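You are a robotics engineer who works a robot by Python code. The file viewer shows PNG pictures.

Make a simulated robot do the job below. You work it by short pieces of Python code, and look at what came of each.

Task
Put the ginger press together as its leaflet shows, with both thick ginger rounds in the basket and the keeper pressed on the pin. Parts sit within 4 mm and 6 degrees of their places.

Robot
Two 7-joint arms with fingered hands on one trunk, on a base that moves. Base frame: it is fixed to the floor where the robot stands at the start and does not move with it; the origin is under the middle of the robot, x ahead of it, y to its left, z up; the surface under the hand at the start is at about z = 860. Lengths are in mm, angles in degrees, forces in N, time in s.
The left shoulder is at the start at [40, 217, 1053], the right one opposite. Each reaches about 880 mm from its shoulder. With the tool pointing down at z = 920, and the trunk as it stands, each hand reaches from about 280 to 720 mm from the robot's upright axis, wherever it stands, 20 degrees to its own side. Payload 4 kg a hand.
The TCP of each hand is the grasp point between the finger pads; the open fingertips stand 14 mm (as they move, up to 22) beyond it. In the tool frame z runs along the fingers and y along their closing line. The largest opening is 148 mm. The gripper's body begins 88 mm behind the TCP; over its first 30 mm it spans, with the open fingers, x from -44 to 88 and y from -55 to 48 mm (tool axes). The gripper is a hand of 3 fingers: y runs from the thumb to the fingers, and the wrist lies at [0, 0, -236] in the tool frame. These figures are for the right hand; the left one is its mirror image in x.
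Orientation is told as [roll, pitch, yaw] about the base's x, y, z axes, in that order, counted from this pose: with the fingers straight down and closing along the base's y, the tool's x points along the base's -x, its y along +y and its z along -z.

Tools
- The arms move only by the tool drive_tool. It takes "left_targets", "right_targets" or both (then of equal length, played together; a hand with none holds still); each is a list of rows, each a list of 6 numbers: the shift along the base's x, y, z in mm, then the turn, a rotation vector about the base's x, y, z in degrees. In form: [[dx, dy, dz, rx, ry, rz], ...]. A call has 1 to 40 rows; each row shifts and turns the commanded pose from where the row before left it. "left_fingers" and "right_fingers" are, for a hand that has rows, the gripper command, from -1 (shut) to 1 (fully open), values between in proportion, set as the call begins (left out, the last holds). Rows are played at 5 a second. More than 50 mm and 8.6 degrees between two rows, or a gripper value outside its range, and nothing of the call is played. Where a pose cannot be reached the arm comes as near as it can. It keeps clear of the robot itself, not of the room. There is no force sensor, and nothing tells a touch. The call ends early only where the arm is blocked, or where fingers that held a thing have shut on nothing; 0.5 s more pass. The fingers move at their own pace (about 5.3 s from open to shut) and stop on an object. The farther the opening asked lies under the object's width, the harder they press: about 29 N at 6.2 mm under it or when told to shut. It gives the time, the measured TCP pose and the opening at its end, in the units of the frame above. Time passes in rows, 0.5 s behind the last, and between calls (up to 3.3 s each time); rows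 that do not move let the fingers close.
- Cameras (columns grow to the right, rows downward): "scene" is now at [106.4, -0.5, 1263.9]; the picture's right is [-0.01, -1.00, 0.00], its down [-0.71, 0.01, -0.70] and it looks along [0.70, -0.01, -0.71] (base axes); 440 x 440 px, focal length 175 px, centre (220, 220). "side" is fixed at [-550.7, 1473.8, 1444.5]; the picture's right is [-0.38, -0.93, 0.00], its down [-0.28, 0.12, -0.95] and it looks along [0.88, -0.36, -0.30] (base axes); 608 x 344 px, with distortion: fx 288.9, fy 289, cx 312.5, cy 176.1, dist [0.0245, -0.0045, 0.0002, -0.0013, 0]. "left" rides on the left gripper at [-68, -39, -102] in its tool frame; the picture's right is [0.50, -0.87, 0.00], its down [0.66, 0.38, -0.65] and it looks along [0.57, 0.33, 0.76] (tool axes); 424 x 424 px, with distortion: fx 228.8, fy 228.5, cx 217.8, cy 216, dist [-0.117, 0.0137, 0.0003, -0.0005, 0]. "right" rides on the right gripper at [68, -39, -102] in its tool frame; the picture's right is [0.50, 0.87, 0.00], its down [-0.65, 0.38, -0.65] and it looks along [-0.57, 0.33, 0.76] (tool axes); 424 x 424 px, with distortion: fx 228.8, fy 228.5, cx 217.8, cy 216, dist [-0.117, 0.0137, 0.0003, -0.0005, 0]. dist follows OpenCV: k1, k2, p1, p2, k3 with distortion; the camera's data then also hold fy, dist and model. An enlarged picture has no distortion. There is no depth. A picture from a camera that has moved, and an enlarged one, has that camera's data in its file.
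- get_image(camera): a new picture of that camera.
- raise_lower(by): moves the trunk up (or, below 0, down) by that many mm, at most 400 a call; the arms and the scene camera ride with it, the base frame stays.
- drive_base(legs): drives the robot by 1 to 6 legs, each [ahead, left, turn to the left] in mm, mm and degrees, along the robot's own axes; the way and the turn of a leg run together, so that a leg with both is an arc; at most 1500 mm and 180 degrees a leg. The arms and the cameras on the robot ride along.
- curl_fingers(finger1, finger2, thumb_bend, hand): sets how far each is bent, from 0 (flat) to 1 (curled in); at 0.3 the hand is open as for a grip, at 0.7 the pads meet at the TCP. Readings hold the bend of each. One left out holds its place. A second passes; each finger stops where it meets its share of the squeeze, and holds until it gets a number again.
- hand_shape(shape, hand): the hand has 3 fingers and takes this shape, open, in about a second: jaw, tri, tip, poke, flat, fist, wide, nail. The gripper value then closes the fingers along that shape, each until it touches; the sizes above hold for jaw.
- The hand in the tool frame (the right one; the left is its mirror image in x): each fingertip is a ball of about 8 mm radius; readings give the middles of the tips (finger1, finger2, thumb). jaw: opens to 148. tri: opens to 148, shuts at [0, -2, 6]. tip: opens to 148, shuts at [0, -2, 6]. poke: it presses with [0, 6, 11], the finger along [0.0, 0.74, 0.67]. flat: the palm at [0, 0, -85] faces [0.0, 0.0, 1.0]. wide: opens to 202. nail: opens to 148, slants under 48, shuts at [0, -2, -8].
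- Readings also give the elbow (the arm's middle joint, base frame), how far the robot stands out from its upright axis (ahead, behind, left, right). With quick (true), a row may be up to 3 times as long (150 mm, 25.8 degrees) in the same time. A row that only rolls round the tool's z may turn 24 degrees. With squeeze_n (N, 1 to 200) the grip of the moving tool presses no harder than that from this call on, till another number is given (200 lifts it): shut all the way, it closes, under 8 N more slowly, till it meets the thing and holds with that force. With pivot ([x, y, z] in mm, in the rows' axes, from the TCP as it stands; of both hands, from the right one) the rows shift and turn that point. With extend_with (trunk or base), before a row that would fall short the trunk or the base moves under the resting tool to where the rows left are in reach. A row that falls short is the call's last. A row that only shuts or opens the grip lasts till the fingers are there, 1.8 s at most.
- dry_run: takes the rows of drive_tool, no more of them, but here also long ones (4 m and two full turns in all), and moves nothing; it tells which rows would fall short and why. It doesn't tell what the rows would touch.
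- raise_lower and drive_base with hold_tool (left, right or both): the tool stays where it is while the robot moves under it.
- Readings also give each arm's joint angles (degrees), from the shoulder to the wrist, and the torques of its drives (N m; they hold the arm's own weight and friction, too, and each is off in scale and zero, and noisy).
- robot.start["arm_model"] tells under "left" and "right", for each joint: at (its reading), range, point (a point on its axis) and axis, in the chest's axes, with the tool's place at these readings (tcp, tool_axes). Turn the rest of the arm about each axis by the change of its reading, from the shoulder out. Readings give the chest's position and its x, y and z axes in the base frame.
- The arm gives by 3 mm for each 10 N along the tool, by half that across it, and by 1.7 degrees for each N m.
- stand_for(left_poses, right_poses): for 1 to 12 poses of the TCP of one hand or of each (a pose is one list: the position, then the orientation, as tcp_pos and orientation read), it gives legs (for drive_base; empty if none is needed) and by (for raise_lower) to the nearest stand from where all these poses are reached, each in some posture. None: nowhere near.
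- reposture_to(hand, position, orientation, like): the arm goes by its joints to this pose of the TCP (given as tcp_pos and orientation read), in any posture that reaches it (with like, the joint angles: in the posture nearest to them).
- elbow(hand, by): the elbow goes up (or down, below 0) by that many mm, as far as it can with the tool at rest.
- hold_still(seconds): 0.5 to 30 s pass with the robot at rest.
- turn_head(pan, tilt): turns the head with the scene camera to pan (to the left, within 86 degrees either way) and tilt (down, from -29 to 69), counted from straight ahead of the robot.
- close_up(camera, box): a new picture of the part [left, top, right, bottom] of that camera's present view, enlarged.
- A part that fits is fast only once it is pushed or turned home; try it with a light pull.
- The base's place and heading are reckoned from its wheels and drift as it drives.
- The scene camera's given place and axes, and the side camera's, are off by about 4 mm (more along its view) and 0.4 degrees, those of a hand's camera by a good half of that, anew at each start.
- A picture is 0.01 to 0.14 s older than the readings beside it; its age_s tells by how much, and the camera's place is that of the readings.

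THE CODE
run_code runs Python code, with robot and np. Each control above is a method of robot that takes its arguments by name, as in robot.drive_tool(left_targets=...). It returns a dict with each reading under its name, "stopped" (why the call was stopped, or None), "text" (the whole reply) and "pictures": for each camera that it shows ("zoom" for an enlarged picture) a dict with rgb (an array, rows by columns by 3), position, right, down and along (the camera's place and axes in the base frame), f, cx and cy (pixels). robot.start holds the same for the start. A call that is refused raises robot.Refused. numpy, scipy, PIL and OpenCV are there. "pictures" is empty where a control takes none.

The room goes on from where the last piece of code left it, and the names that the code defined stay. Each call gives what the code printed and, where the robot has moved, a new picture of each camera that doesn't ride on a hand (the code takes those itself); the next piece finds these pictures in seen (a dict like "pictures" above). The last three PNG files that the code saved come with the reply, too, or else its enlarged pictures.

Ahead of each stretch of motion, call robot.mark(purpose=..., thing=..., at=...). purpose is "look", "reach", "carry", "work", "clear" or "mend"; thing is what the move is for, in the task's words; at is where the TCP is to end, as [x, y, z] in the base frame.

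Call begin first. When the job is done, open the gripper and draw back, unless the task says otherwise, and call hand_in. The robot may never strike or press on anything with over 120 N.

Request:
begin()

```text
The code runs in /workdir/runs/start0.
time_s: 0.0
left_tcp_pos: [365.6, 115.5, 1126.8]
left_orientation: [-0.1, 0.0, -0.1]
left_gripper_width: 147.6
left_shape: jaw
left_bend: [0.3, 0.3, 0.3]
left_fingertips: [[-71.1, 40.7, 5.4], [71.1, 41.5, 6.2], [-0.3, -82.1, 6.4]]
left_joint angles: [131.7, 29.4, -86.3, 101.3, -96.9, 132.0, -59.6]
left_joint torques: [13.4, -1.29, 5.48, -2.94, 0.15, 0.17, 0.13]
left_elbow: [286.7, 368.5, 1276.9]
right_tcp_pos: [391.0, -227.4, 1298.5]
right_orientation: [0.0, 0.1, 0.0]
right_gripper_width: 148.0
right_shape: jaw
right_bend: [0.3, 0.3, 0.3]
right_fingertips: [[71.9, 41.1, 5.3], [-71.5, 40.7, 6.3], [0.2, -81.9, 5.5]]
right_joint angles: [161.0, -17.5, 132.9, 57.6, -76.8, -163.5, -45.2]
right_joint torques: [11.31, 2.45, -2.9, -3.49, -0.04, 0.02, -0.13]
right_elbow: [175.4, -127.0, 1382.8]
trunk travel left (down, up): [-222.0, 283.0]
robot x, y, heading: [2.4, 2.7, 0.1]
stands out: [473.0, 276.0, 433.0, 319.0]
chest position: [4.0, 0.8, 1051.5]
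chest axes: [[1.0, 0.0, -0.0036], [0.0, 1.0, -0.0005], [0.0036, 0.0005, 1.0]]
head pan, tilt: [-0.8, 45.4]
at 0 s; pictures: scene, side
```

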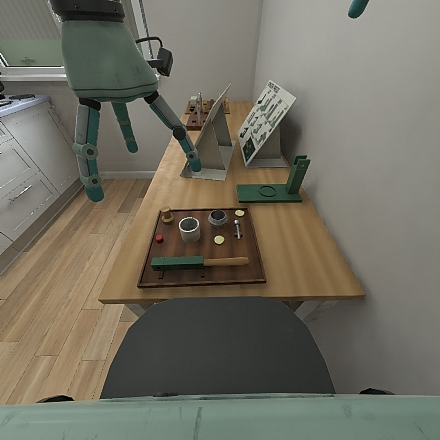

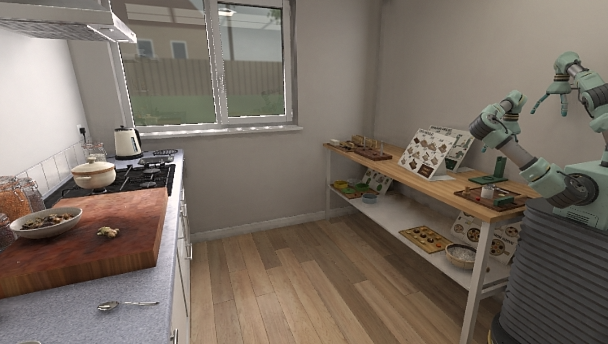

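```python
from PIL import Image
def save(p,name): Image.fromarray(p['rgb']).save(name)
def zoom(cam,box,name):
    r=robot.close_up(camera=cam,box=box); p=r['pictures']['zoom']; save(p,name); return p
z1=zoom('scene',[225,70,315,160],'z1.png')
z2=zoom('scene',[130,180,280,300],'z2.png')
z3=zoom('scene',[230,140,320,215],'z3.png')
print(z1['rgb'].shape, {k:v for k,v in z1.items() if k!='rgb'})
print(robot.start.keys())
print(robot.start['arm_model'])
```

```text
(440, 440, 3) {'position': array([ 1.0640e+02, -5.0000e-01,  1.2639e+03]), 'right': array([-1.310e-02, -9.999e-01,  6.000e-04]), 'down': array([-0.7149,  0.009 , -0.6992]), 'along': array([ 0.6991, -0.0096, -0.7149]), 'f': 853.6, 'cx': -24.4, 'cy': 733.3, 'age_s': 0.039}
dict_keys(['stopped', 'text', 'time_s', 'left_tcp_pos', 'left_orientation', 'left_gripper_width', 'left_shape', 'left_bend', 'left_fingertips', 'left_joint angles', 'left_joint torques', 'left_elbow', 'right_tcp_pos', 'right_orientation', 'right_gripper_width', 'right_shape', 'right_bend', 'right_fingertips', 'right_joint angles', 'right_joint torques', 'right_elbow', 'trunk travel left (down, up)', 'robot x, y, heading', 'stands out', 'chest position', 'chest axes', 'head pan, tilt', 'pictures', 'arm_model'])
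{'left': {'at': [131.74, 29.38, -86.31, 101.3, -96.92, 132.05, -59.62], 'range': [[-66.0, 170.0], [-23.0, 147.0], [-147.0, 147.0], [2.0, 144.0], [-164.0, 164.0], [-164.0, 164.0], [-172.0, 172.0]], 'point': [[36.2, 145.9, 1.0], [36.2, 216.0, 1.1], [107.2, 269.7, 64.9], [282.6, 369.0, 225.1], [320.3, 293.9, 267.0], [355.8, 114.7, 314.9], [356.2, 114.7, 259.9]], 'axis': [[0.0, -1.0, -0.0005], [-0.6684, -0.0004, 0.7438], [-0.6481, -0.4903, -0.5826], [0.6905, -0.0557, -0.7212], [-0.188, 0.9489, -0.2532], [0.4344, 0.7473, 0.5028], [-0.0061, 0.0, 1.0]], 'slides': [False, False, False, False, False, False, False], 'tcp': [357.3, 114.7, 79.2], 'tool_axes': [[-1.0, -0.0006, -0.0061], [-0.0006, 1.0, 0.0], [0.0061, 0.0, -1.0]]}, 'right': {'at': [161.01, -17.47, 132.92, 57.64, -76.77, -163.54, -45.24], 'range': [[-66.0, 170.0], [-23.0, 147.0], [-147.0, 147.0], [2.0, 144.0], [-164.0, 164.0], [-164.0, 164.0], [-172.0, 172.0]], 'point': [[36.2, -147.0, 0.9], [36.2, -217.1, 0.8], [69.9, -184.3, 99.8], [169.9, -128.7, 330.4], [234.5, -148.0, 395.6], [379.7, -229.1, 485.1], [380.0, -229.1, 430.1]], 'axis': [[0.0, -1.0, -0.0005], [0.9468, 0.0002, -0.3219], [0.3071, 0.2997, 0.9033], [0.6275, 0.6498, -0.4289], [0.7688, -0.4296, 0.4737], [0.613, -0.6147, -0.4964], [0.0063, 0.0001, -1.0]], 'slides': [False, False, False, False, False, False, False], 'tcp': [381.2, -229.1, 249.4], 'tool_axes': [[-1.0, -0.0002, -0.0063], [-0.0002, 1.0, 0.0001], [0.0063, 0.0001, -1.0]]}}
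at 0 s; pictures: z1.png, z2.png, z3.png
```

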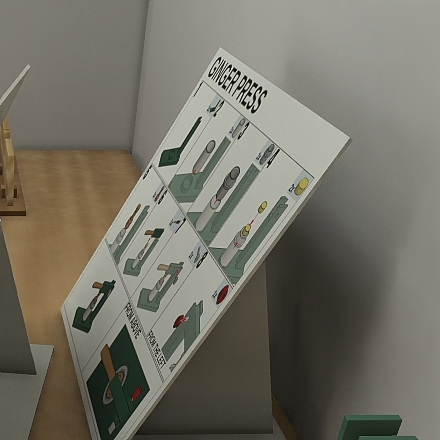

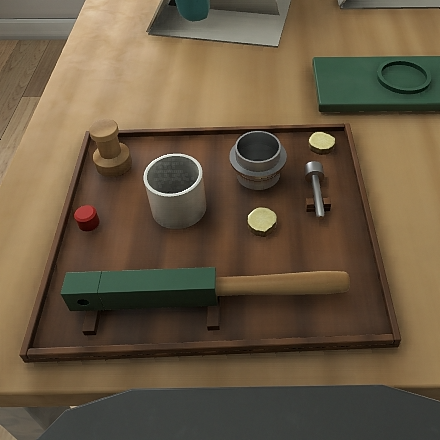

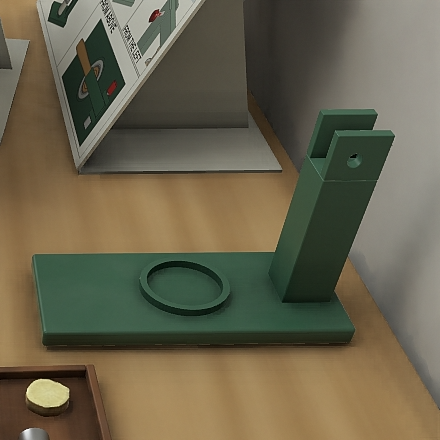

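```python
import cv2
# tile zooms at 6x
def mosaic(cam,box,tile=70,s=6):
    l,t,r,b=box
    out=np.zeros(((b-t)*s,(r-l)*s,3),np.uint8)
    return out
za=zoom('scene',[232,76,302,146],'za.png')
zb=zoom('scene',[230,105,300,175],'zb.png')
zs=zoom('side',[390,115,490,190],'zs.png')
print({k:v for k,v in za.items() if k!='rgb'}); print({k:v for k,v in zb.items() if k!='rgb'})
print(zs['rgb'].shape)
```

```text
{'position': array([ 1.0640e+02, -5.0000e-01,  1.2639e+03]), 'right': array([-1.310e-02, -9.999e-01,  6.000e-04]), 'down': array([-0.7149,  0.009 , -0.6992]), 'along': array([ 0.6991, -0.0096, -0.7149]), 'f': 1097.4, 'cx': -75.4, 'cy': 905.1, 'age_s': 0.039}
{'position': array([ 1.0640e+02, -5.0000e-01,  1.2639e+03]), 'right': array([-1.310e-02, -9.999e-01,  6.000e-04]), 'down': array([-0.7149,  0.009 , -0.6992]), 'along': array([ 0.6991, -0.0096, -0.7149]), 'f': 1097.4, 'cx': -62.9, 'cy': 722.9, 'age_s': 0.039}
(346, 608, 3)
at 0 s; pictures: za.png, zb.png, zs.png
```

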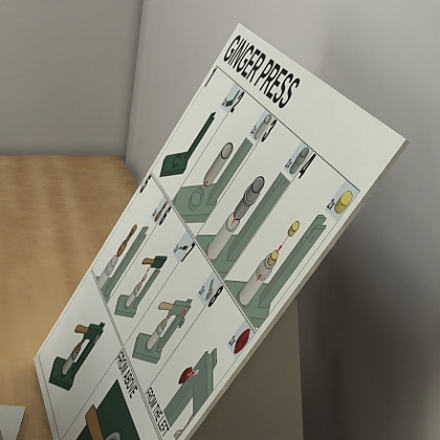

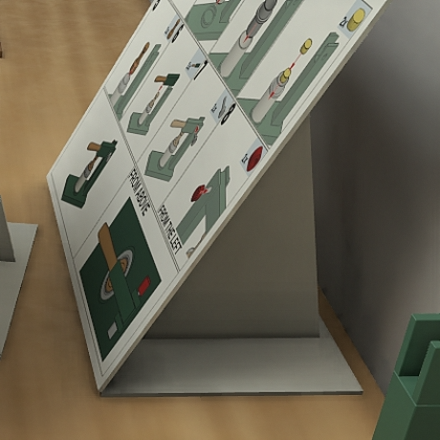

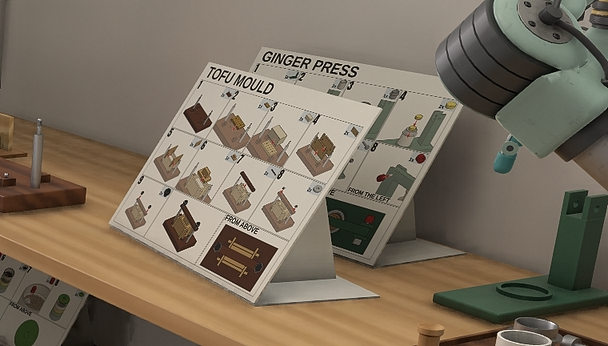

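```python
def rect(p,box,corn,W=1400,H=1100):
    s=440/(box[2]-box[0])
    src=np.float32([[(u-box[0])*s,(v-box[1])*s] for u,v in corn])
    M=cv2.getPerspectiveTransform(src,np.float32([[0,0],[W,0],[W,H],[0,H]]))
    return cv2.warpPerspective(p['rgb'].astype(np.float32),M,(W,H),flags=cv2.INTER_CUBIC), cv2.warpPerspective(np.ones((440,440),np.float32),M,(W,H),flags=cv2.INTER_NEAREST)
corn=[(270,79.7),(296.7,98.1),(245.7,167),(237.5,133.2)]
acc=0;w=0
for l in range(232,290,14):
  for t in range(70,160,14):
    box=[l,t,l+28,t+28]
    p=robot.close_up(camera='scene',box=box)['pictures']['zoom']
    a,m=rect(p,box,corn); m=cv2.erode(m,np.ones((9,9))); acc=acc+a*m[...,None]; w=w+m
im=np.clip(acc/np.maximum(w,1e-3)[...,None],0,255).astype(np.uint8)
Image.fromarray(im).save('leaf.png')
```

```text
at 0 s; pictures: leaf.png
```

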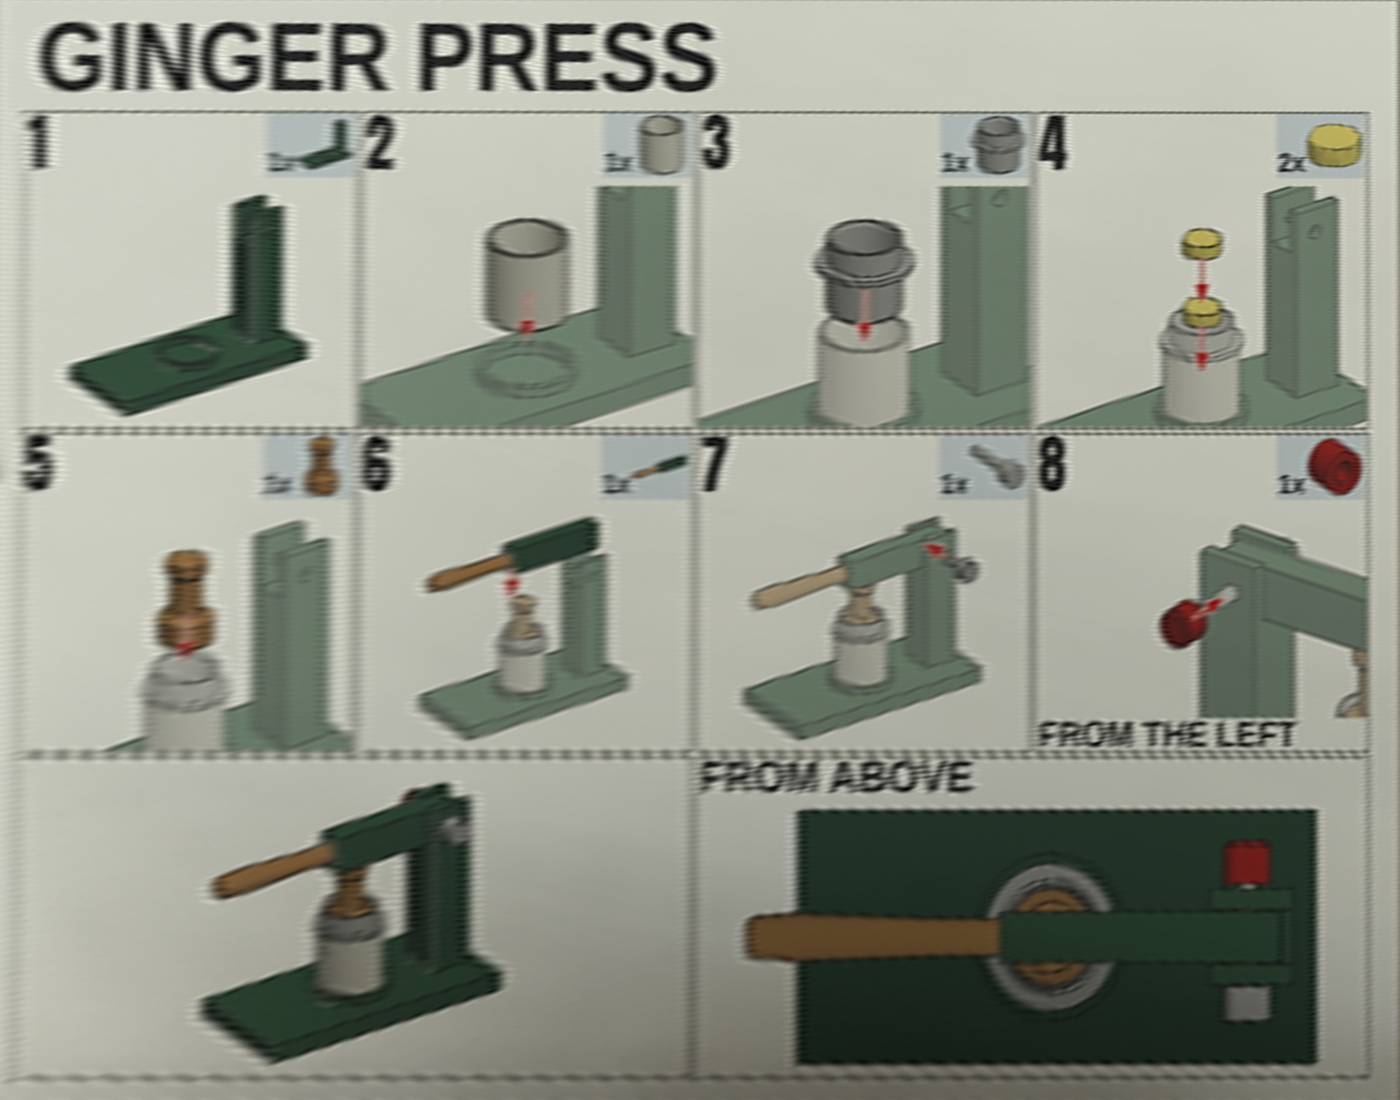

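```python
def up(p,name,s=2,grid=True):
    im=cv2.resize(p['rgb'],None,fx=s,fy=s,interpolation=cv2.INTER_CUBIC)
    if grid:
        h,w=p['rgb'].shape[:2]
        for u in range(0,w,20):
            cv2.line(im,(u*s,0),(u*s,6 if u%100 else 14),(255,255,0),1)
            if u%100==0: cv2.putText(im,str(u),(u*s+2,26),0,0.4,(255,255,0),1)
        for v in range(0,h,20):
            cv2.line(im,(0,v*s),(6 if v%100 else 14,v*s),(255,255,0),1)
            if v%100==0: cv2.putText(im,str(v),(16,v*s+4),0,0.4,(255,255,0),1)
    Image.fromarray(im).save(name)
def Z(cam,box): return robot.close_up(camera=cam,box=[float(b) for b in box])['pictures']['zoom']
s1=Z('scene',[145,195,205,255]); up(s1,'a.png',grid=False)
s2=Z('scene',[197,195,257,255]); up(s2,'b.png',grid=False)
s3=Z('scene',[145,235,210,300]); up(s3,'c.png',grid=False)
```

```text
at 0 s; pictures: a.png, b.png, c.png
```

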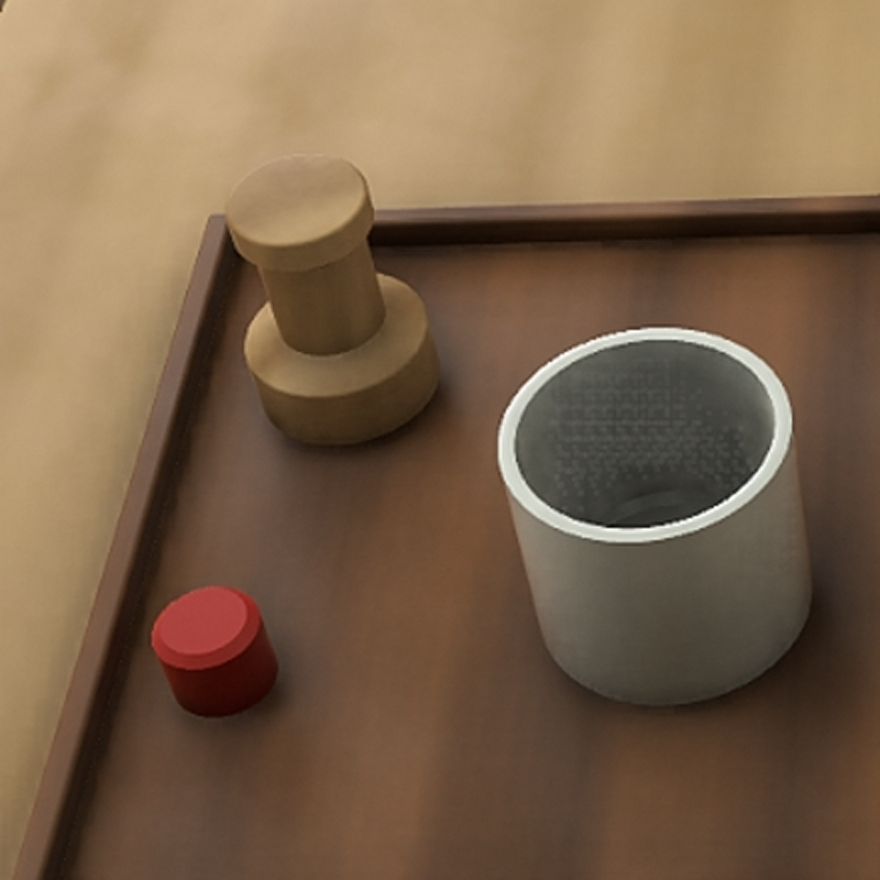

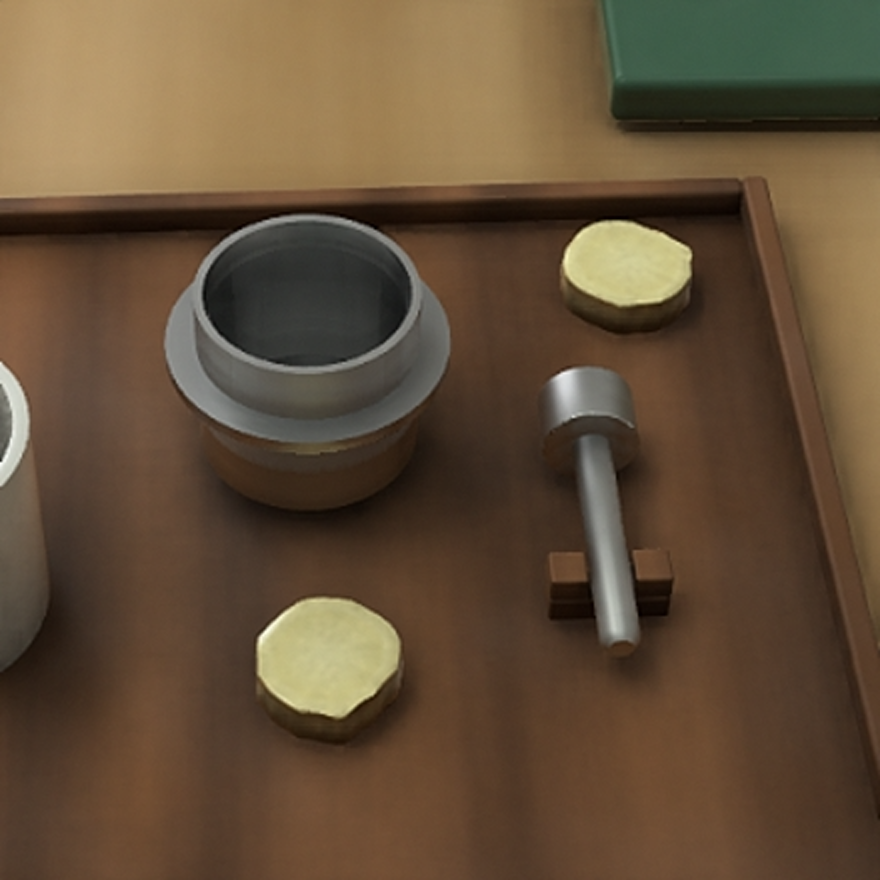

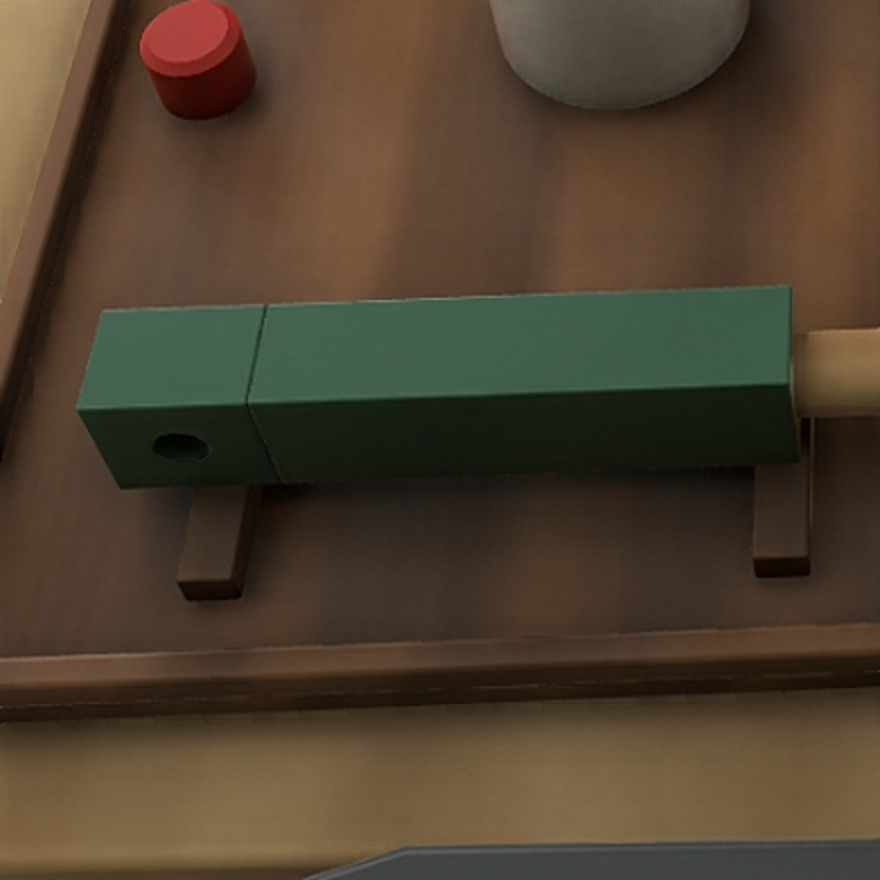

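```python
L0=robot.get_image(camera='left')['pictures']['left']; up(L0,'a.png')
R0=robot.get_image(camera='right')['pictures']['right']; up(R0,'b.png')
s4=Z('scene',[270,148,330,208]); up(s4,'c.png',grid=False)
print({k:v for k,v in L0.items() if k!='rgb'});print({k:v for k,v in R0.items() if k!='rgb'})
```

```text
{'position': array([ 434. ,   77.2, 1230. ]), 'right': array([-0.4993, -0.8664, -0.    ]), 'down': array([-0.655 ,  0.3773,  0.6547]), 'along': array([-0.5672,  0.3268, -0.7559]), 'f': 228.8, 'cx': 217.8, 'cy': 216.0, 'fy': 228.5, 'dist': array([-0.117 ,  0.0137,  0.0003, -0.0005,  0.    ]), 'model': 'radial', 'age_s': 0.031}
{'position': array([ 321.4, -267.1, 1400. ]), 'right': array([-0.4993,  0.8664, -0.002 ]), 'down': array([0.6549, 0.3789, 0.6539]), 'along': array([ 0.5673,  0.3252, -0.7566]), 'f': 228.8, 'cx': 217.8, 'cy': 216.0, 'fy': 228.5, 'dist': array([-0.117 ,  0.0137,  0.0003, -0.0005,  0.    ]), 'model': 'radial', 'age_s': 0.046}
at 0 s; pictures: a.png, b.png, c.png
```

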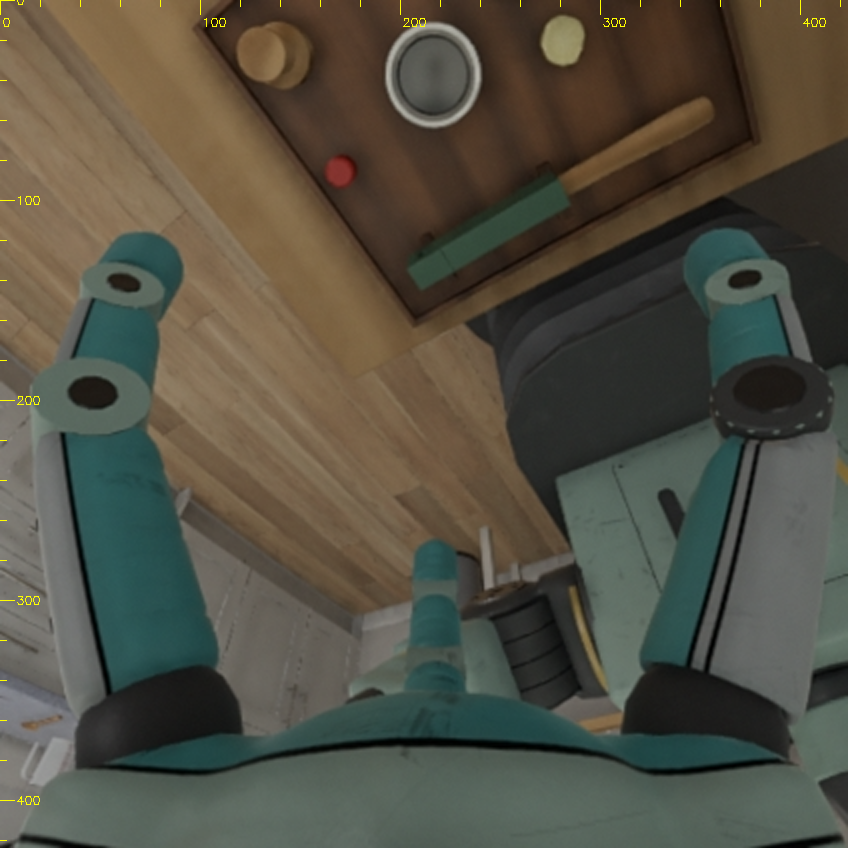

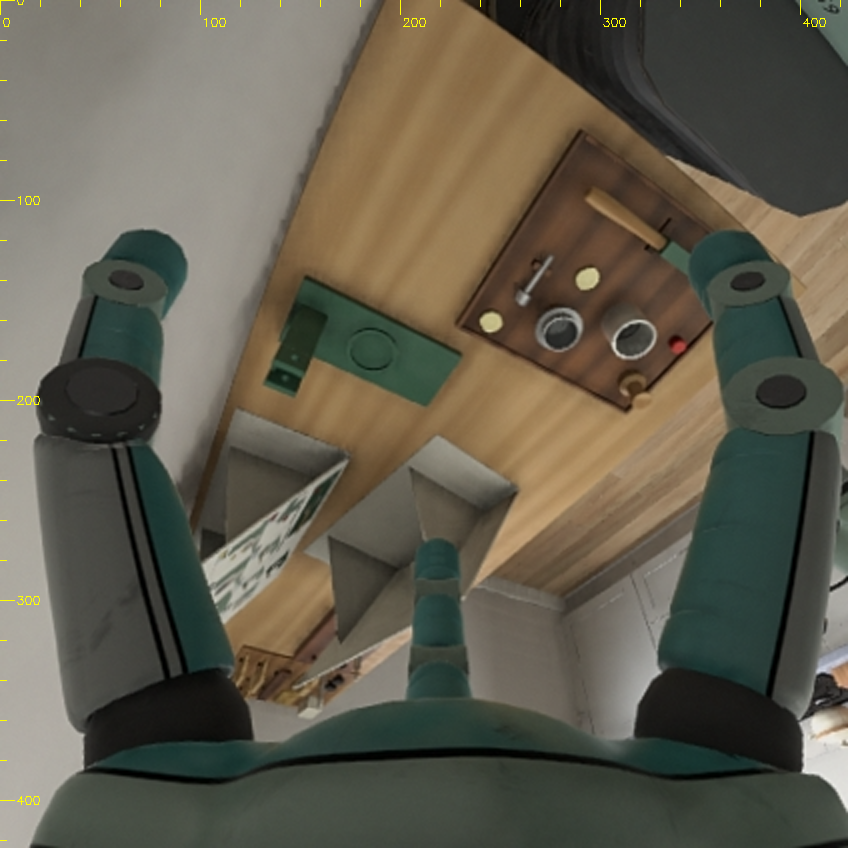

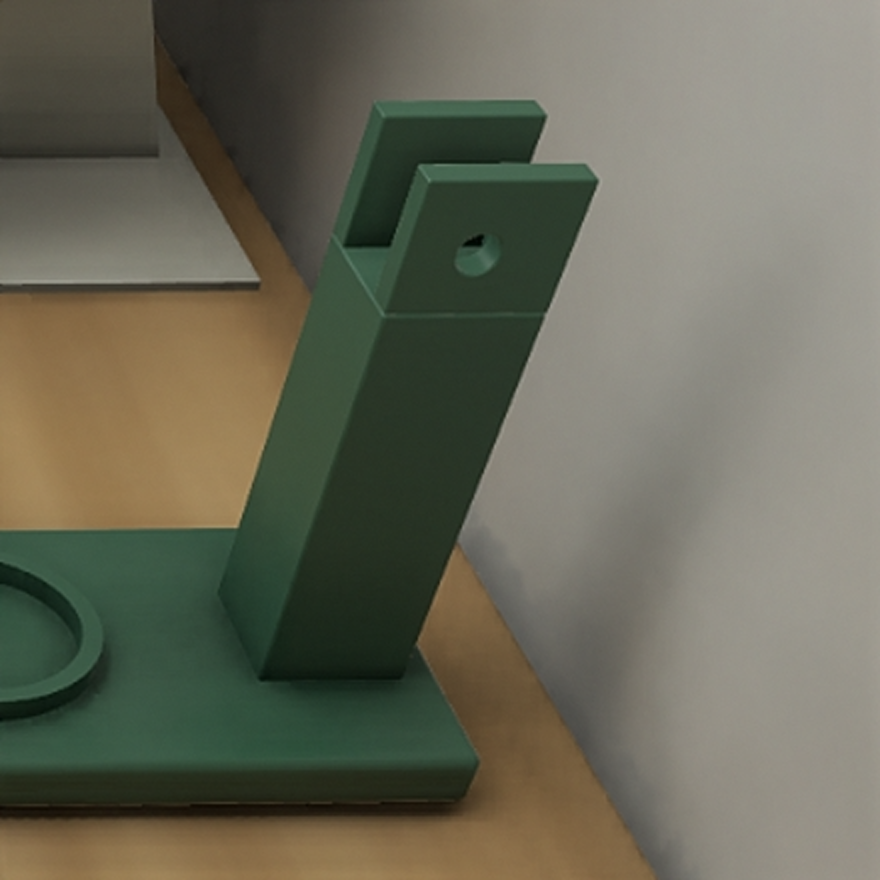

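```python
from scipy.spatial.transform import Rotation as Rot
from scipy.optimize import least_squares
np.set_printoptions(precision=2,suppress=True,linewidth=160)
def camR(p):
    M=np.array([p['right'],p['down'],p['along']],float).T
    U,S,Vt=np.linalg.svd(M); return U@Vt
def ray(p,u,v):
    if p.get('dist') is not None:
        K=np.array([[p['f'],0,p['cx']],[0,p['fy'],p['cy']],[0,0,1]])
        x,y=cv2.undistortPointsIter(np.array([[[u,v]]],float),K,np.array(p['dist'],float),None,None,(3,100,1e-9))[0,0]
    else: x=(u-p['cx'])/p['f']; y=(v-p['cy'])/p['f']
    d=camR(p)@np.array([x,y,1]); return np.array(p['position'],float),d/np.linalg.norm(d)
def proj(p,X):
    X=np.atleast_2d(np.array(X,float)); c=(X-p['position'])@camR(p)
    if p.get('dist') is not None:
        K=np.array([[p['f'],0,p['cx']],[0,p['fy'],p['cy']],[0,0,1]])
        return cv2.projectPoints(c,np.zeros(3),np.zeros(3),K,np.array(p['dist'],float))[0][:,0]
    return np.c_[c[:,0]/c[:,2]*p['f']+p['cx'],c[:,1]/c[:,2]*p['f']+p['cy']]
def onz(p,u,v,z,s=2):
    o,d=ray(p,u/s,v/s); return o+d*(z-o[2])/d[2]
def tri(obs,s=2):
    A=0;b=0;rs=[ray(p,u/s,v/s) for p,u,v in obs]
    for o,d in rs:
        M=np.eye(3)-np.outer(d,d);A=A+M;b=b+M@o
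    X=np.linalg.solve(A,b); return X,[round(float(np.linalg.norm(np.cross(X-o,d))),2) for o,d in rs]
r1=Z('right',[125,120,235,230]); up(r1,'a.png',grid=False)
r2=Z('right',[220,55,380,215]); up(r2,'b.png',grid=False)
l1=Z('left',[90,0,260,170]); up(l1,'c.png',grid=False)
l2=Z('left',[215,0,385,170])
for p in (r1,r2,l1): print(p['rgb'].shape,{k:v for k,v in p.items() if k!='rgb'})
```

```text
(424, 424, 3) {'position': array([ 321.4, -267.1, 1400. ]), 'right': array([-0.5 ,  0.87, -0.  ]), 'down': array([0.65, 0.38, 0.65]), 'along': array([ 0.57,  0.33, -0.76]), 'f': 846.6, 'cx': 358.4, 'cy': 371.1, 'age_s': 0.046}
(424, 424, 3) {'position': array([ 321.4, -267.1, 1400. ]), 'right': array([-0.5 ,  0.87, -0.  ]), 'down': array([0.65, 0.38, 0.65]), 'along': array([ 0.57,  0.33, -0.76]), 'f': 524.5, 'cx': -5.2, 'cy': 426.1, 'age_s': 0.046}
(424, 424, 3) {'position': array([ 434. ,   77.2, 1230. ]), 'right': array([-0.5 , -0.87, -0.  ]), 'down': array([-0.66,  0.38,  0.65]), 'along': array([-0.57,  0.33, -0.76]), 'f': 459.7, 'cx': 316.1, 'cy': 517.2, 'age_s': 0.031}
at 0 s; pictures: a.png, b.png, c.png
```

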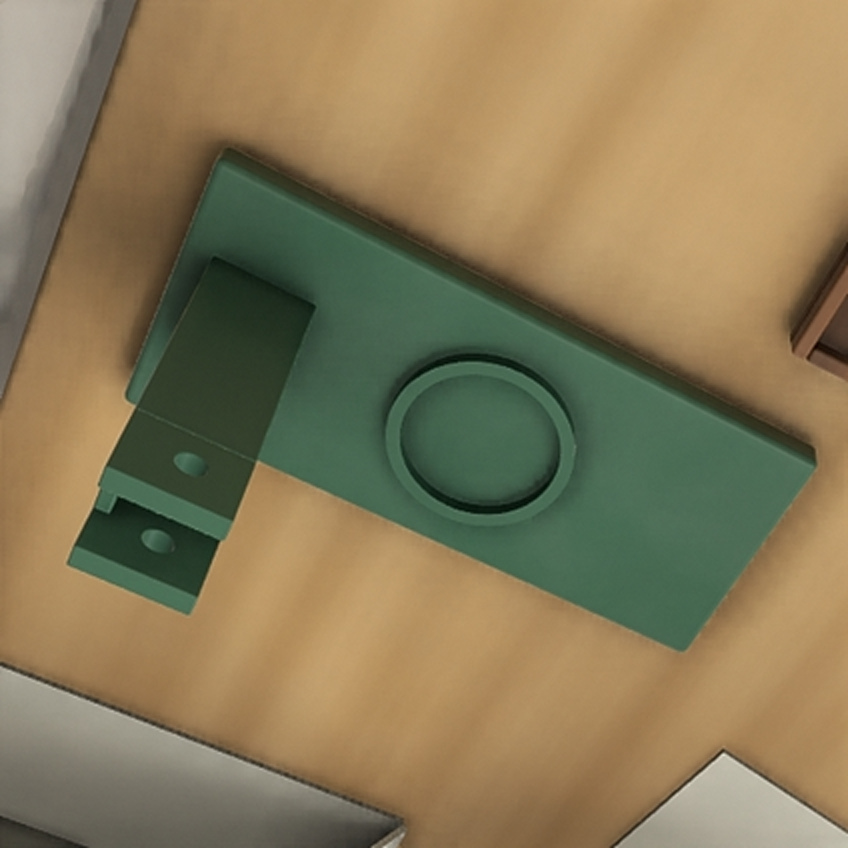

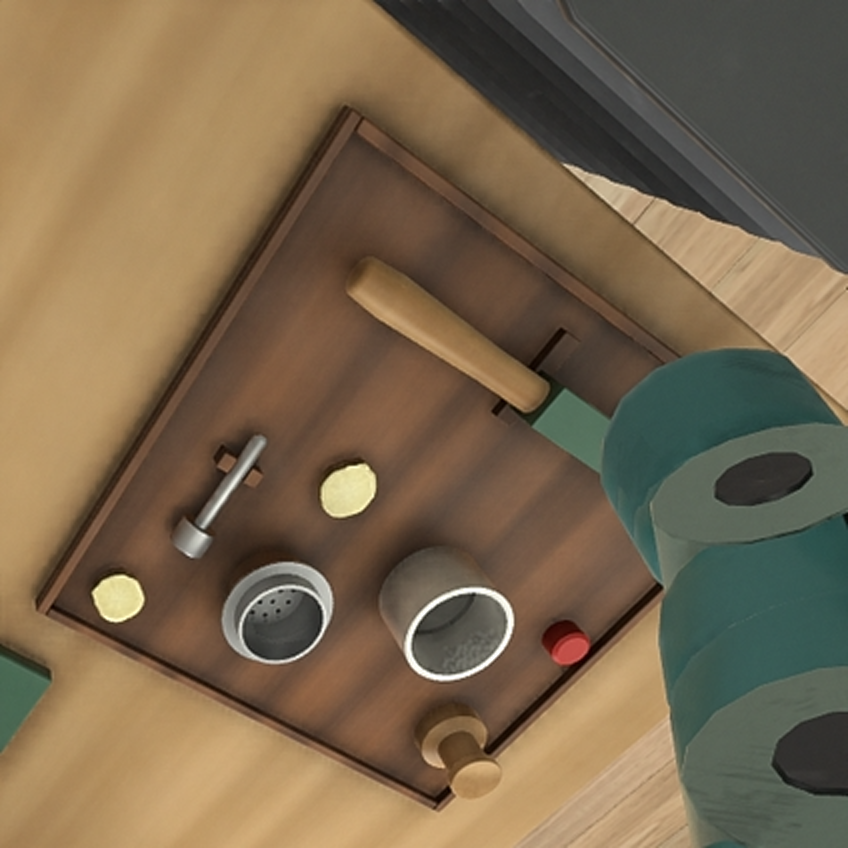

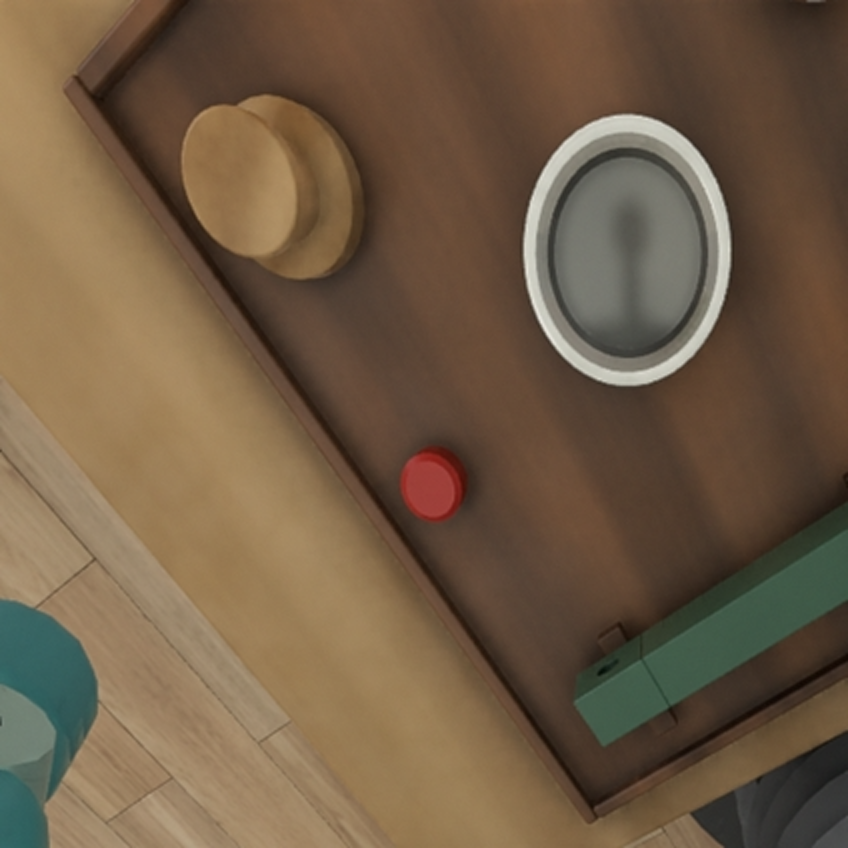

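```python
d1=Z('side',[445,150,545,215]); up(d1,'a.png',grid=False)
up(z2,'b.png',grid=False); up(z3,'c.png',grid=False)
print(d1['rgb'].shape,{k:v for k,v in d1.items() if k!='rgb'})
```

```text
(346, 608, 3) {'position': array([-550.7, 1473.8, 1444.5]), 'right': array([-0.38, -0.93,  0.  ]), 'down': array([-0.28,  0.12, -0.95]), 'along': array([ 0.88, -0.36, -0.3 ]), 'f': 1544.2, 'cx': -663.9, 'cy': 138.8, 'age_s': 0.045}
at 0 s; pictures: a.png, b.png, c.png
```

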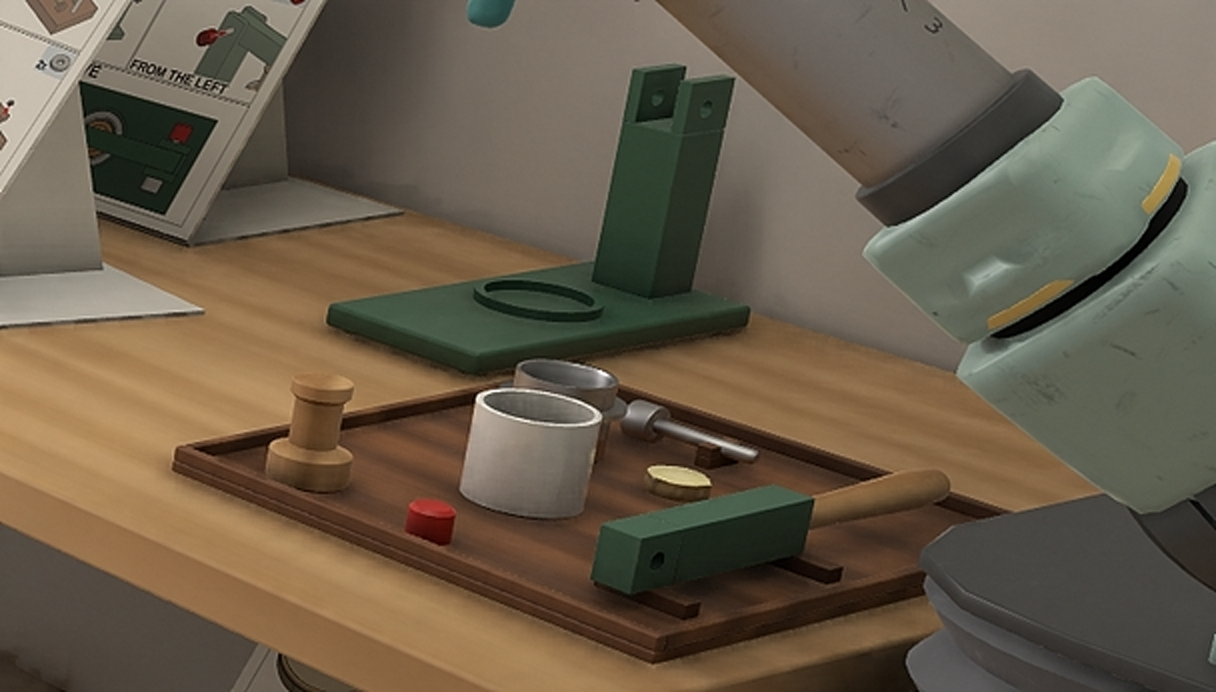

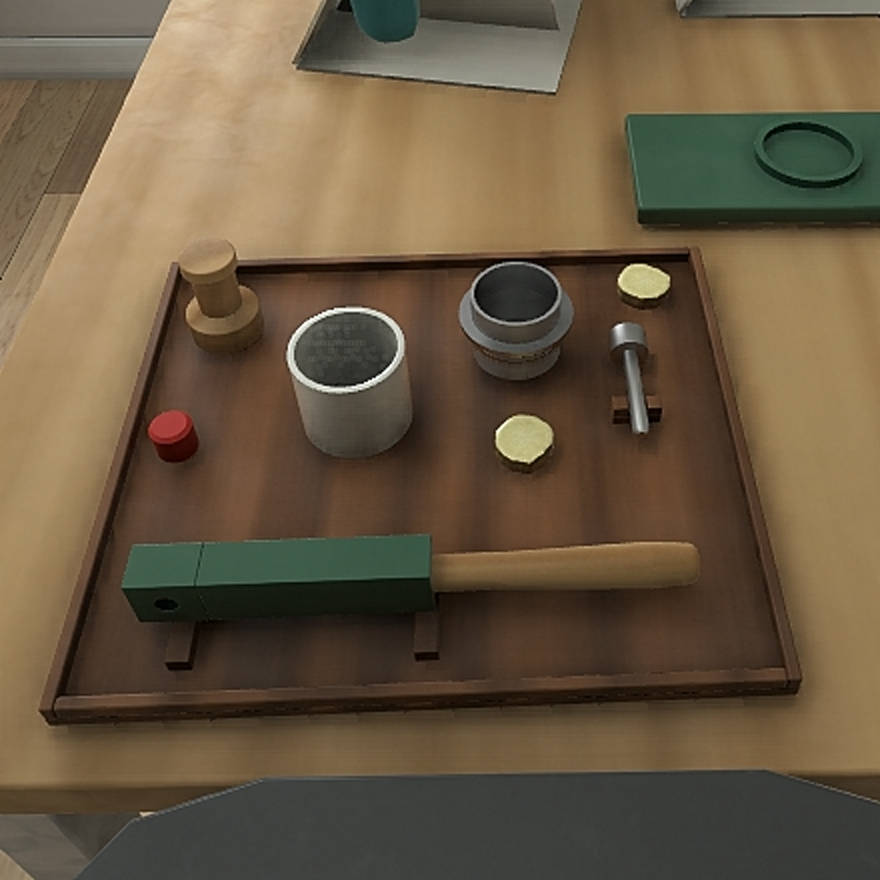

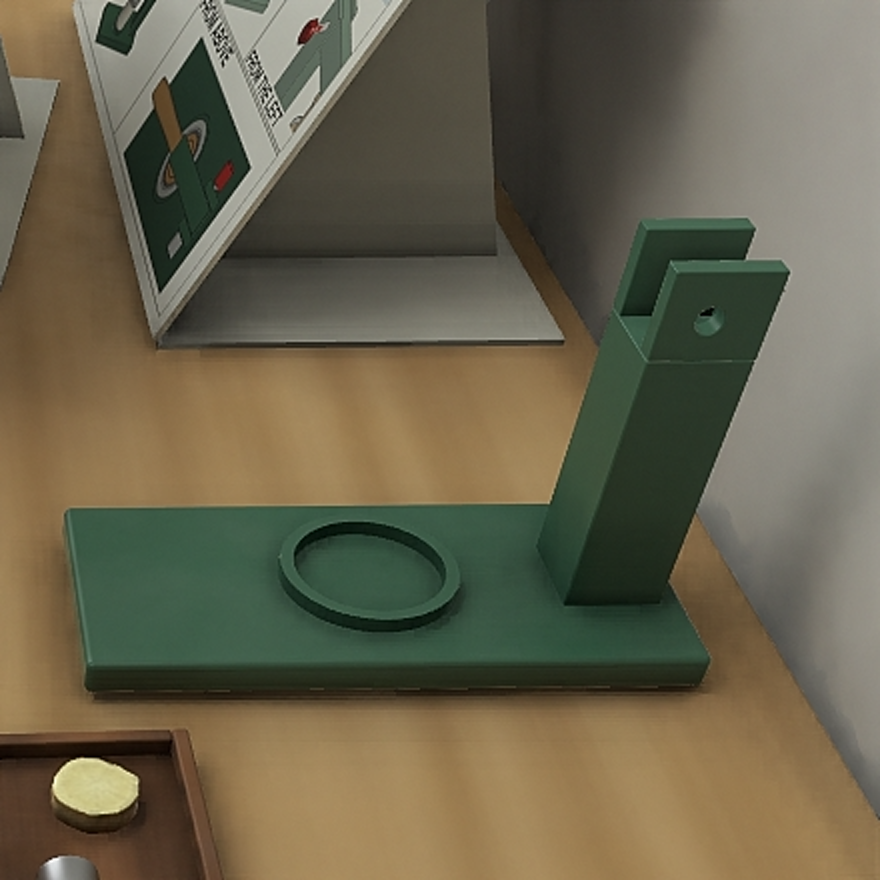

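```python
PT={
'trayFL':[('S',z2,171,263),('L',l1,66,82),('R',r2,438,809),('D',d1,176,447)],
'trayNL':[('S',z2,39,712),('L',l1,591,824),('D',d1,657,641)],
'trayFR':[('S',z2,699,247),('R',r2,37,608)],
'trayNR':[('S',z2,802,680),('R',r2,352,111)],
'cup':[('S',s1,645,434),('L',l1,627,253),('R',r2,459,633),('D',d1,538,406)],
'plunger':[('S',s1,298,200),('L',l1,240,182),('R',r2,477,778),('D',d1,323,381)],
'keeper':[('S',s1,205,621),('L',l1,430,487),('R',r2,571,649),('D',d1,431,506)],
'basket':[('S',s2,308,293),('R',r2,282,624),('D',d1,567,373)],
'g1':[('S',s2,329,655),('R',r2,349,490),('D',d1,678,475)],
'g2':[('S',s2,626,262),('R',r2,119,598)],
'levNL':[('S',s3,78,409),('L',l1,603,746),('D',d1,641,541)],
'levFL':[('S',s3,104,310),('L',l1,574,704),('D',d1,600,523)],
'levNR':[('S',s3,790,383),('D',d1,814,499)],
'levFR':[('S',s3,791,286),('D',d1,772,486)],
'hole':[('S',s4,478,253.5),('R',r1,191,464),('D',d1,707,109)],
'forkNL':[('S',s4,427,181),('R',r1,232,524),('D',d1,692,83)],
'forkNR':[('S',s4,598,180),('R',r1,104,472),('D',d1,735,78)],
'forkFL':[('S',s4,374,101),('R',r1,190,615),('D',d1,633,68)],
'forkFR':[('S',s4,537,100),('R',r1,67,563),('D',d1,677,64)],
'postNL':[('S',s4,260,680),('R',r1,315,306),('D',d1,649,298)],
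'postNR':[('S',s4,403,679),('R',r1,213,257),('D',d1,691,290)],
'ring':[('S',z3,370,570),('R',r1,481,445),('D',d1,538,295)],
}
for k,o in PT.items(): print(k,*tri([x[1:] for x in o]))
def adj(p,c):
    q=dict(p); R=Rot.from_rotvec(np.radians(c[3:])).as_matrix()@camR(p)
    q['position']=np.array(p['position'])+c[:3]; q['right'],q['down'],q['along']=R.T; return q
cams='SLRD'; sig={'S':(3,.3),'D':(3,.3),'L':(1.6,.2),'R':(1.6,.2)}
keys=list(PT)
x0=np.r_[np.zeros(24),np.concatenate([tri([x[1:] for x in PT[k]])[0] for k in keys])]
def res(x):
    r=[]
    for i,c in enumerate(cams): r+=list(x[6*i:6*i+3]/sig[c][0])+list(x[6*i+3:6*i+6]/sig[c][1])
    for j,k in enumerate(keys):
        X=x[24+3*j:27+3*j]
        for c,p,u,v in PT[k]:
            i=cams.index(c); q=adj(p,x[6*i:6*i+6]); e=proj(q,X)[0]-[u/2,v/2]
            r+=list(e/p['f']*np.linalg.norm(X-p['position'])/(0.8 if c=='D' else 0.5))
    return np.array(r)
so=least_squares(res,x0); print(so.cost,len(so.fun))
CC={c:so.x[6*i:6*i+6] for i,c in enumerate(cams)}; print(CC)
P={k:so.x[24+3*j:27+3*j] for j,k in enumerate(keys)}
for k in P: print(k,P[k])
```

```text
trayFL [537.21 191.35 875.71] [3.45, 1.76, 4.49, 2.61]
trayNL [277.83 185.85 875.28] [0.38, 1.62, 1.9]
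trayFR [ 550.24 -105.85  870.74] [0.54, 0.54]
trayNR [ 291.   -112.58  869.19] [1.14, 1.14]
cup [430.73  77.26 917.8 ] [2.48, 2.93, 3.32, 3.9]
plunger [490.66 152.7  922.21] [2.05, 2.71, 3.79, 2.95]
keeper [413.65 162.68 884.74] [2.09, 2.65, 4.23, 3.05]
basket [473.63  -2.69 911.24] [3.29, 3.24, 2.72]
g1 [408.62  -5.53 878.03] [2.7, 3.19, 2.8]
g2 [521.75 -70.64 871.65] [0.06, 0.06]
levNL [314.59 155.71 904.2 ] [0.19, 2.6, 2.71]
levFL [333.78 156.2  905.47] [0.48, 2.47, 2.14]
levNR [315.88  34.56 906.28] [1.02, 1.02]
levFR [335.28  35.45 905.91] [1.05, 1.05]
hole [ 606.92 -268.86  994.6 ] [3.45, 2.78, 3.37]
forkNL [ 607.82 -252.91 1011.07] [3.6, 2.86, 3.26]
forkNR [ 608.05 -288.53 1011.11] [3.32, 3.46, 3.79]
forkFL [ 643.35 -252.75 1011.67] [3.51, 2.57, 2.78]
forkFR [ 642.63 -288.27 1011.63] [3.38, 2.81, 3.3]
postNL [ 608.13 -253.89  881.09] [3.3, 3.17, 3.44]
postNR [ 607.86 -288.88  881.67] [3.44, 3.37, 3.59]
ring [ 626.14 -184.78  885.35] [3.53, 3.25, 2.79]
25.83627105905709 154
{'S': array([ 1.75,  2.09, -1.58, -0.14, -0.08, -0.17]), 'L': array([-0.26, -0.67, -1.2 ,  0.04, -0.27, -0.05]), 'R': array([-0.38,  0.12,  1.64,  0.14,  0.13,  0.08]), 'D': array([ 0.24, -0.23,  0.56, -0.06,  0.3 ,  0.29])}
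trayFL [539.71 193.88 872.7 ]
trayNL [280.92 186.76 872.98]
trayFR [ 547.44 -104.81  874.38]
trayNR [ 290.02 -111.09  873.08]
cup [432.79  79.33 915.48]
plunger [492.73 155.19 919.71]
keeper [415.28 164.91 882.64]
basket [476.24   0.35 908.39]
g1 [410.56  -2.64 875.79]
g2 [519.   -69.82 875.53]
levNL [317.76 156.74 901.7 ]
levFL [336.9  157.25 902.73]
levNR [320.95  35.78 902.43]
levFR [340.58  36.6  901.91]
hole [ 612.72 -268.23  990.49]
forkNL [ 613.76 -252.14 1006.88]
forkNR [ 614.18 -288.21 1006.97]
forkFL [ 649.75 -252.12 1007.36]
forkFR [ 649.25 -288.09 1007.43]
postNL [ 612.85 -252.83  876.95]
postNR [ 612.77 -288.17  877.35]
ring [ 630.85 -183.18  881.03]
at 0 s; pictures: none, as the robot has not moved
```

```python
S1,S2,S3,S4,Z2,Z3=[adj(p,CC['S']) for p in (s1,s2,s3,s4,z2,z3)]
R1,R2=[adj(p,CC['R']) for p in (r1,r2)]; L1=adj(l1,CC['L']); D1=adj(d1,CC['D'])
def rad(p,pts,c): return np.array([np.linalg.norm(onz(p,u,v,c[2])[:2]-c[:2]) for u,v in pts])
def zcyl(p,u,v,c,r,s=2):
    o,d=ray(p,u/s,v/s); a=d[:2]@d[:2]; b=2*d[:2]@(o[:2]-c[:2]); cc=(o[:2]-c[:2])@(o[:2]-c[:2])-r*r
    t=(-b-np.sqrt(b*b-4*a*cc))/2/a; return (o+t*d)[2]
def onx(p,u,v,x,s=2):
    o,d=ray(p,u/s,v/s); return o+d*(x-o[0])/d[0]
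def ony(p,u,v,y,s=2):
    o,d=ray(p,u/s,v/s); return o+d*(y-o[1])/d[1]
print('cup out',rad(S1,[(498,448),(793,418),(660,327),(628,542)],P['cup']),'in',rad(S1,[(514,447),(776,420),(660,339),(628,528)],P['cup']))
print('cup bottom',zcyl(S1,665,706,P['cup'],28))
print('plunger top',rad(S1,[(226,208),(371,192),(305,153),(292,247)],P['plunger']))
print('keeper',rad(S1,[(151,638),(262,617),(212,586),(198,670)],P['keeper']-[0,0,1.5]), zcyl(S1,215,716,P['keeper'],10.5))
print('basket out',rad(S2,[(194,295),(422,295),(308,213),(308,374)],P['basket']),'in',rad(S2,[(203,295),(413,295),(308,220),(308,366)],P['basket']))
for z in (890,892,894,896): print('flange',z,rad(S2,[(165,343),(451,343),(308,442)],np.r_[P['basket'][:2],z]))
print('basket bottom',zcyl(S2,308,510,P['basket'],22.5))
for z in (876,878,880,882): print('pl disc',z,rad(S1,[(244,348),(428,322),(325,398)],np.r_[P['plunger'][:2],z]))
print('pl bottom',zcyl(S1,335,445,P['plunger'],19.5),'head bottom',zcyl(S1,295,271,P['plunger'],14.5))
print('g1',rad(S2,[(256,655),(402,655),(330,597),(335,717),(280,700),(380,690),(285,612),(380,615)],P['g1']),zcyl(S2,335,743,P['g1'],15))
print('g2',rad(S2,[(562,265),(692,262),(615,220),(630,305)],P['g2']),zcyl(S2,632,332,P['g2'],14))
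print('pin tip',tri([(S2,620,647),(R2,260,438),(D1,756,456)]))
print('pin head centre',tri([(S2,589,420),(R2,192,538),(D1,645,421)]))
print('pin head face',tri([(S2,592,445),(R2,200,526),(D1,659,424)]))
print('lever end',tri([(Z2,697,563),(R2,357,274),(D1,947,484)]))
print('lever hole',tri([(S3,181,447),(D1,657,560)]),onx(S3,181,447,318.2),'bottom',onx(S3,120,489,317.8),onx(S3,799,461,321),'seam',onx(S3,247,404,318.5))
print('base corners',[onz(Z3,u,v,877) for u,v in [(65,510),(85,665),(711,660)]],[onz(R1,u,v,877) for u,v in [(222,160),(817,465),(684,653),(125,400)]])
print('ring',rad(Z3,[(279,562),(461,578),(355,520),(385,620)],P['ring']),rad(Z3,[(294,562),(445,578)],P['ring']),rad(R1,[(386,437),(576,452),(481,362),(481,527)],P['ring']),rad(R1,[(400,437),(560,452),(481,375),(481,514)],P['ring']))
print('fork seam',onx(S4,384,316,613.3),onx(S4,545,314,613.3),'cheek',onz(S4,418,165,1007),onz(S4,383,117,1007))
print('hole edge',[onx(S4,u,v,613) for u,v in [(455,256),(501,251),(481,231),(475,276)]])
print('table/wall',[onz(Z3,u,v,860) for u,v in [(700,518),(879,815),(505,185)]])
print('leaflet base',[onz(Z3,u,v,861) for u,v in [(160,346),(564,342),(59,80)]],[onz(Z2,u,v,861) for u,v in [(295,68),(556,92)]])
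```

```text
cup out [27.04 27.1  27.33 27.01] in [24.13 23.94 24.05 23.73]
cup bottom 868.6493983549093
plunger top [13.54 14.78 14.59 13.78]
keeper [10.02 10.39  9.98 10.4 ] 867.0661494908879
basket out [22.83 22.6  23.38 22.89] in [21.04 20.81 21.24 20.72]
flange 890 [29.88 29.42 23.76]
flange 892 [29.51 29.09 25.61]
flange 894 [29.27 28.88 27.45]
flange 896 [29.16 28.82 29.3 ]
basket bottom 868.1801699962111
pl disc 876 [21.11 19.31 12.78]
pl disc 878 [20.09 19.03 14.67]
pl disc 880 [19.27 18.99 16.61]
pl disc 882 [18.67 19.19 18.58]
pl bottom 868.8221712158547 head bottom 913.9908663598162
g1 [13.71 14.09 14.02 14.84 14.09 12.97 13.22 13.85] 867.8607564760991
g2 [14.2  14.58 13.79 13.63] 867.6314380378732
pin tip (array([411.54, -59.08, 877.26]), [1.21, 1.06, 0.81])
pin head centre (array([470.18, -57.27, 876.93]), [0.19, 0.81, 0.63])
pin head face (array([462.72, -57.55, 877.56]), [0.32, 0.65, 0.53])
lever end (array([331.96, -74.01, 890.83]), [1.14, 2.04, 2.8])
lever hole (array([317.58, 142.18, 889.54]), [0.12, 0.12]) [318.2  142.63 888.21] bottom [317.8  156.78 874.43] [321.    35.89 875.42] seam [318.5  128.12 901.84]
base corners [array([676.28, -72.97, 877.  ]), array([580.05, -72.1 , 877.  ]), array([ 580.09, -295.94,  877.  ])] [array([ 580.58, -296.44,  877.  ]), array([581.  , -74.36, 877.  ]), array([679.12, -73.97, 877.  ]), array([ 679.32, -297.14,  877.  ])]
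ring [33.45 33.68 31.42 31.47] [27.84 27.83] [33.12 33.58 31.94 35.14] [28.22 27.96 27.   29.49]
fork seam [ 613.3  -252.51  975.79] [ 613.3  -287.97  976.06] cheek [ 620.77 -252.32 1007.  ] [ 643.1  -252.06 1007.  ]
hole edge [array([ 613.  , -263.25,  990.14]), array([ 613.  , -272.83,  991.25]), array([ 613.  , -266.9 ,  995.91]), array([ 613.  , -269.2 ,  985.42])]
table/wall [array([ 692.59, -336.61,  860.  ]), array([ 517.67, -337.23,  860.  ]), array([1004.15, -338.59,  860.  ])]
leaflet base [array([ 832.84, -131.43,  861.  ]), array([ 834.54, -321.22,  861.  ]), array([1146.3 , -109.52,  861.  ])] [array([762.5 , 158.81, 861.  ]), array([729.07, -29.33, 861.  ])]
at 0 s; pictures: none, as the robot has not moved
```

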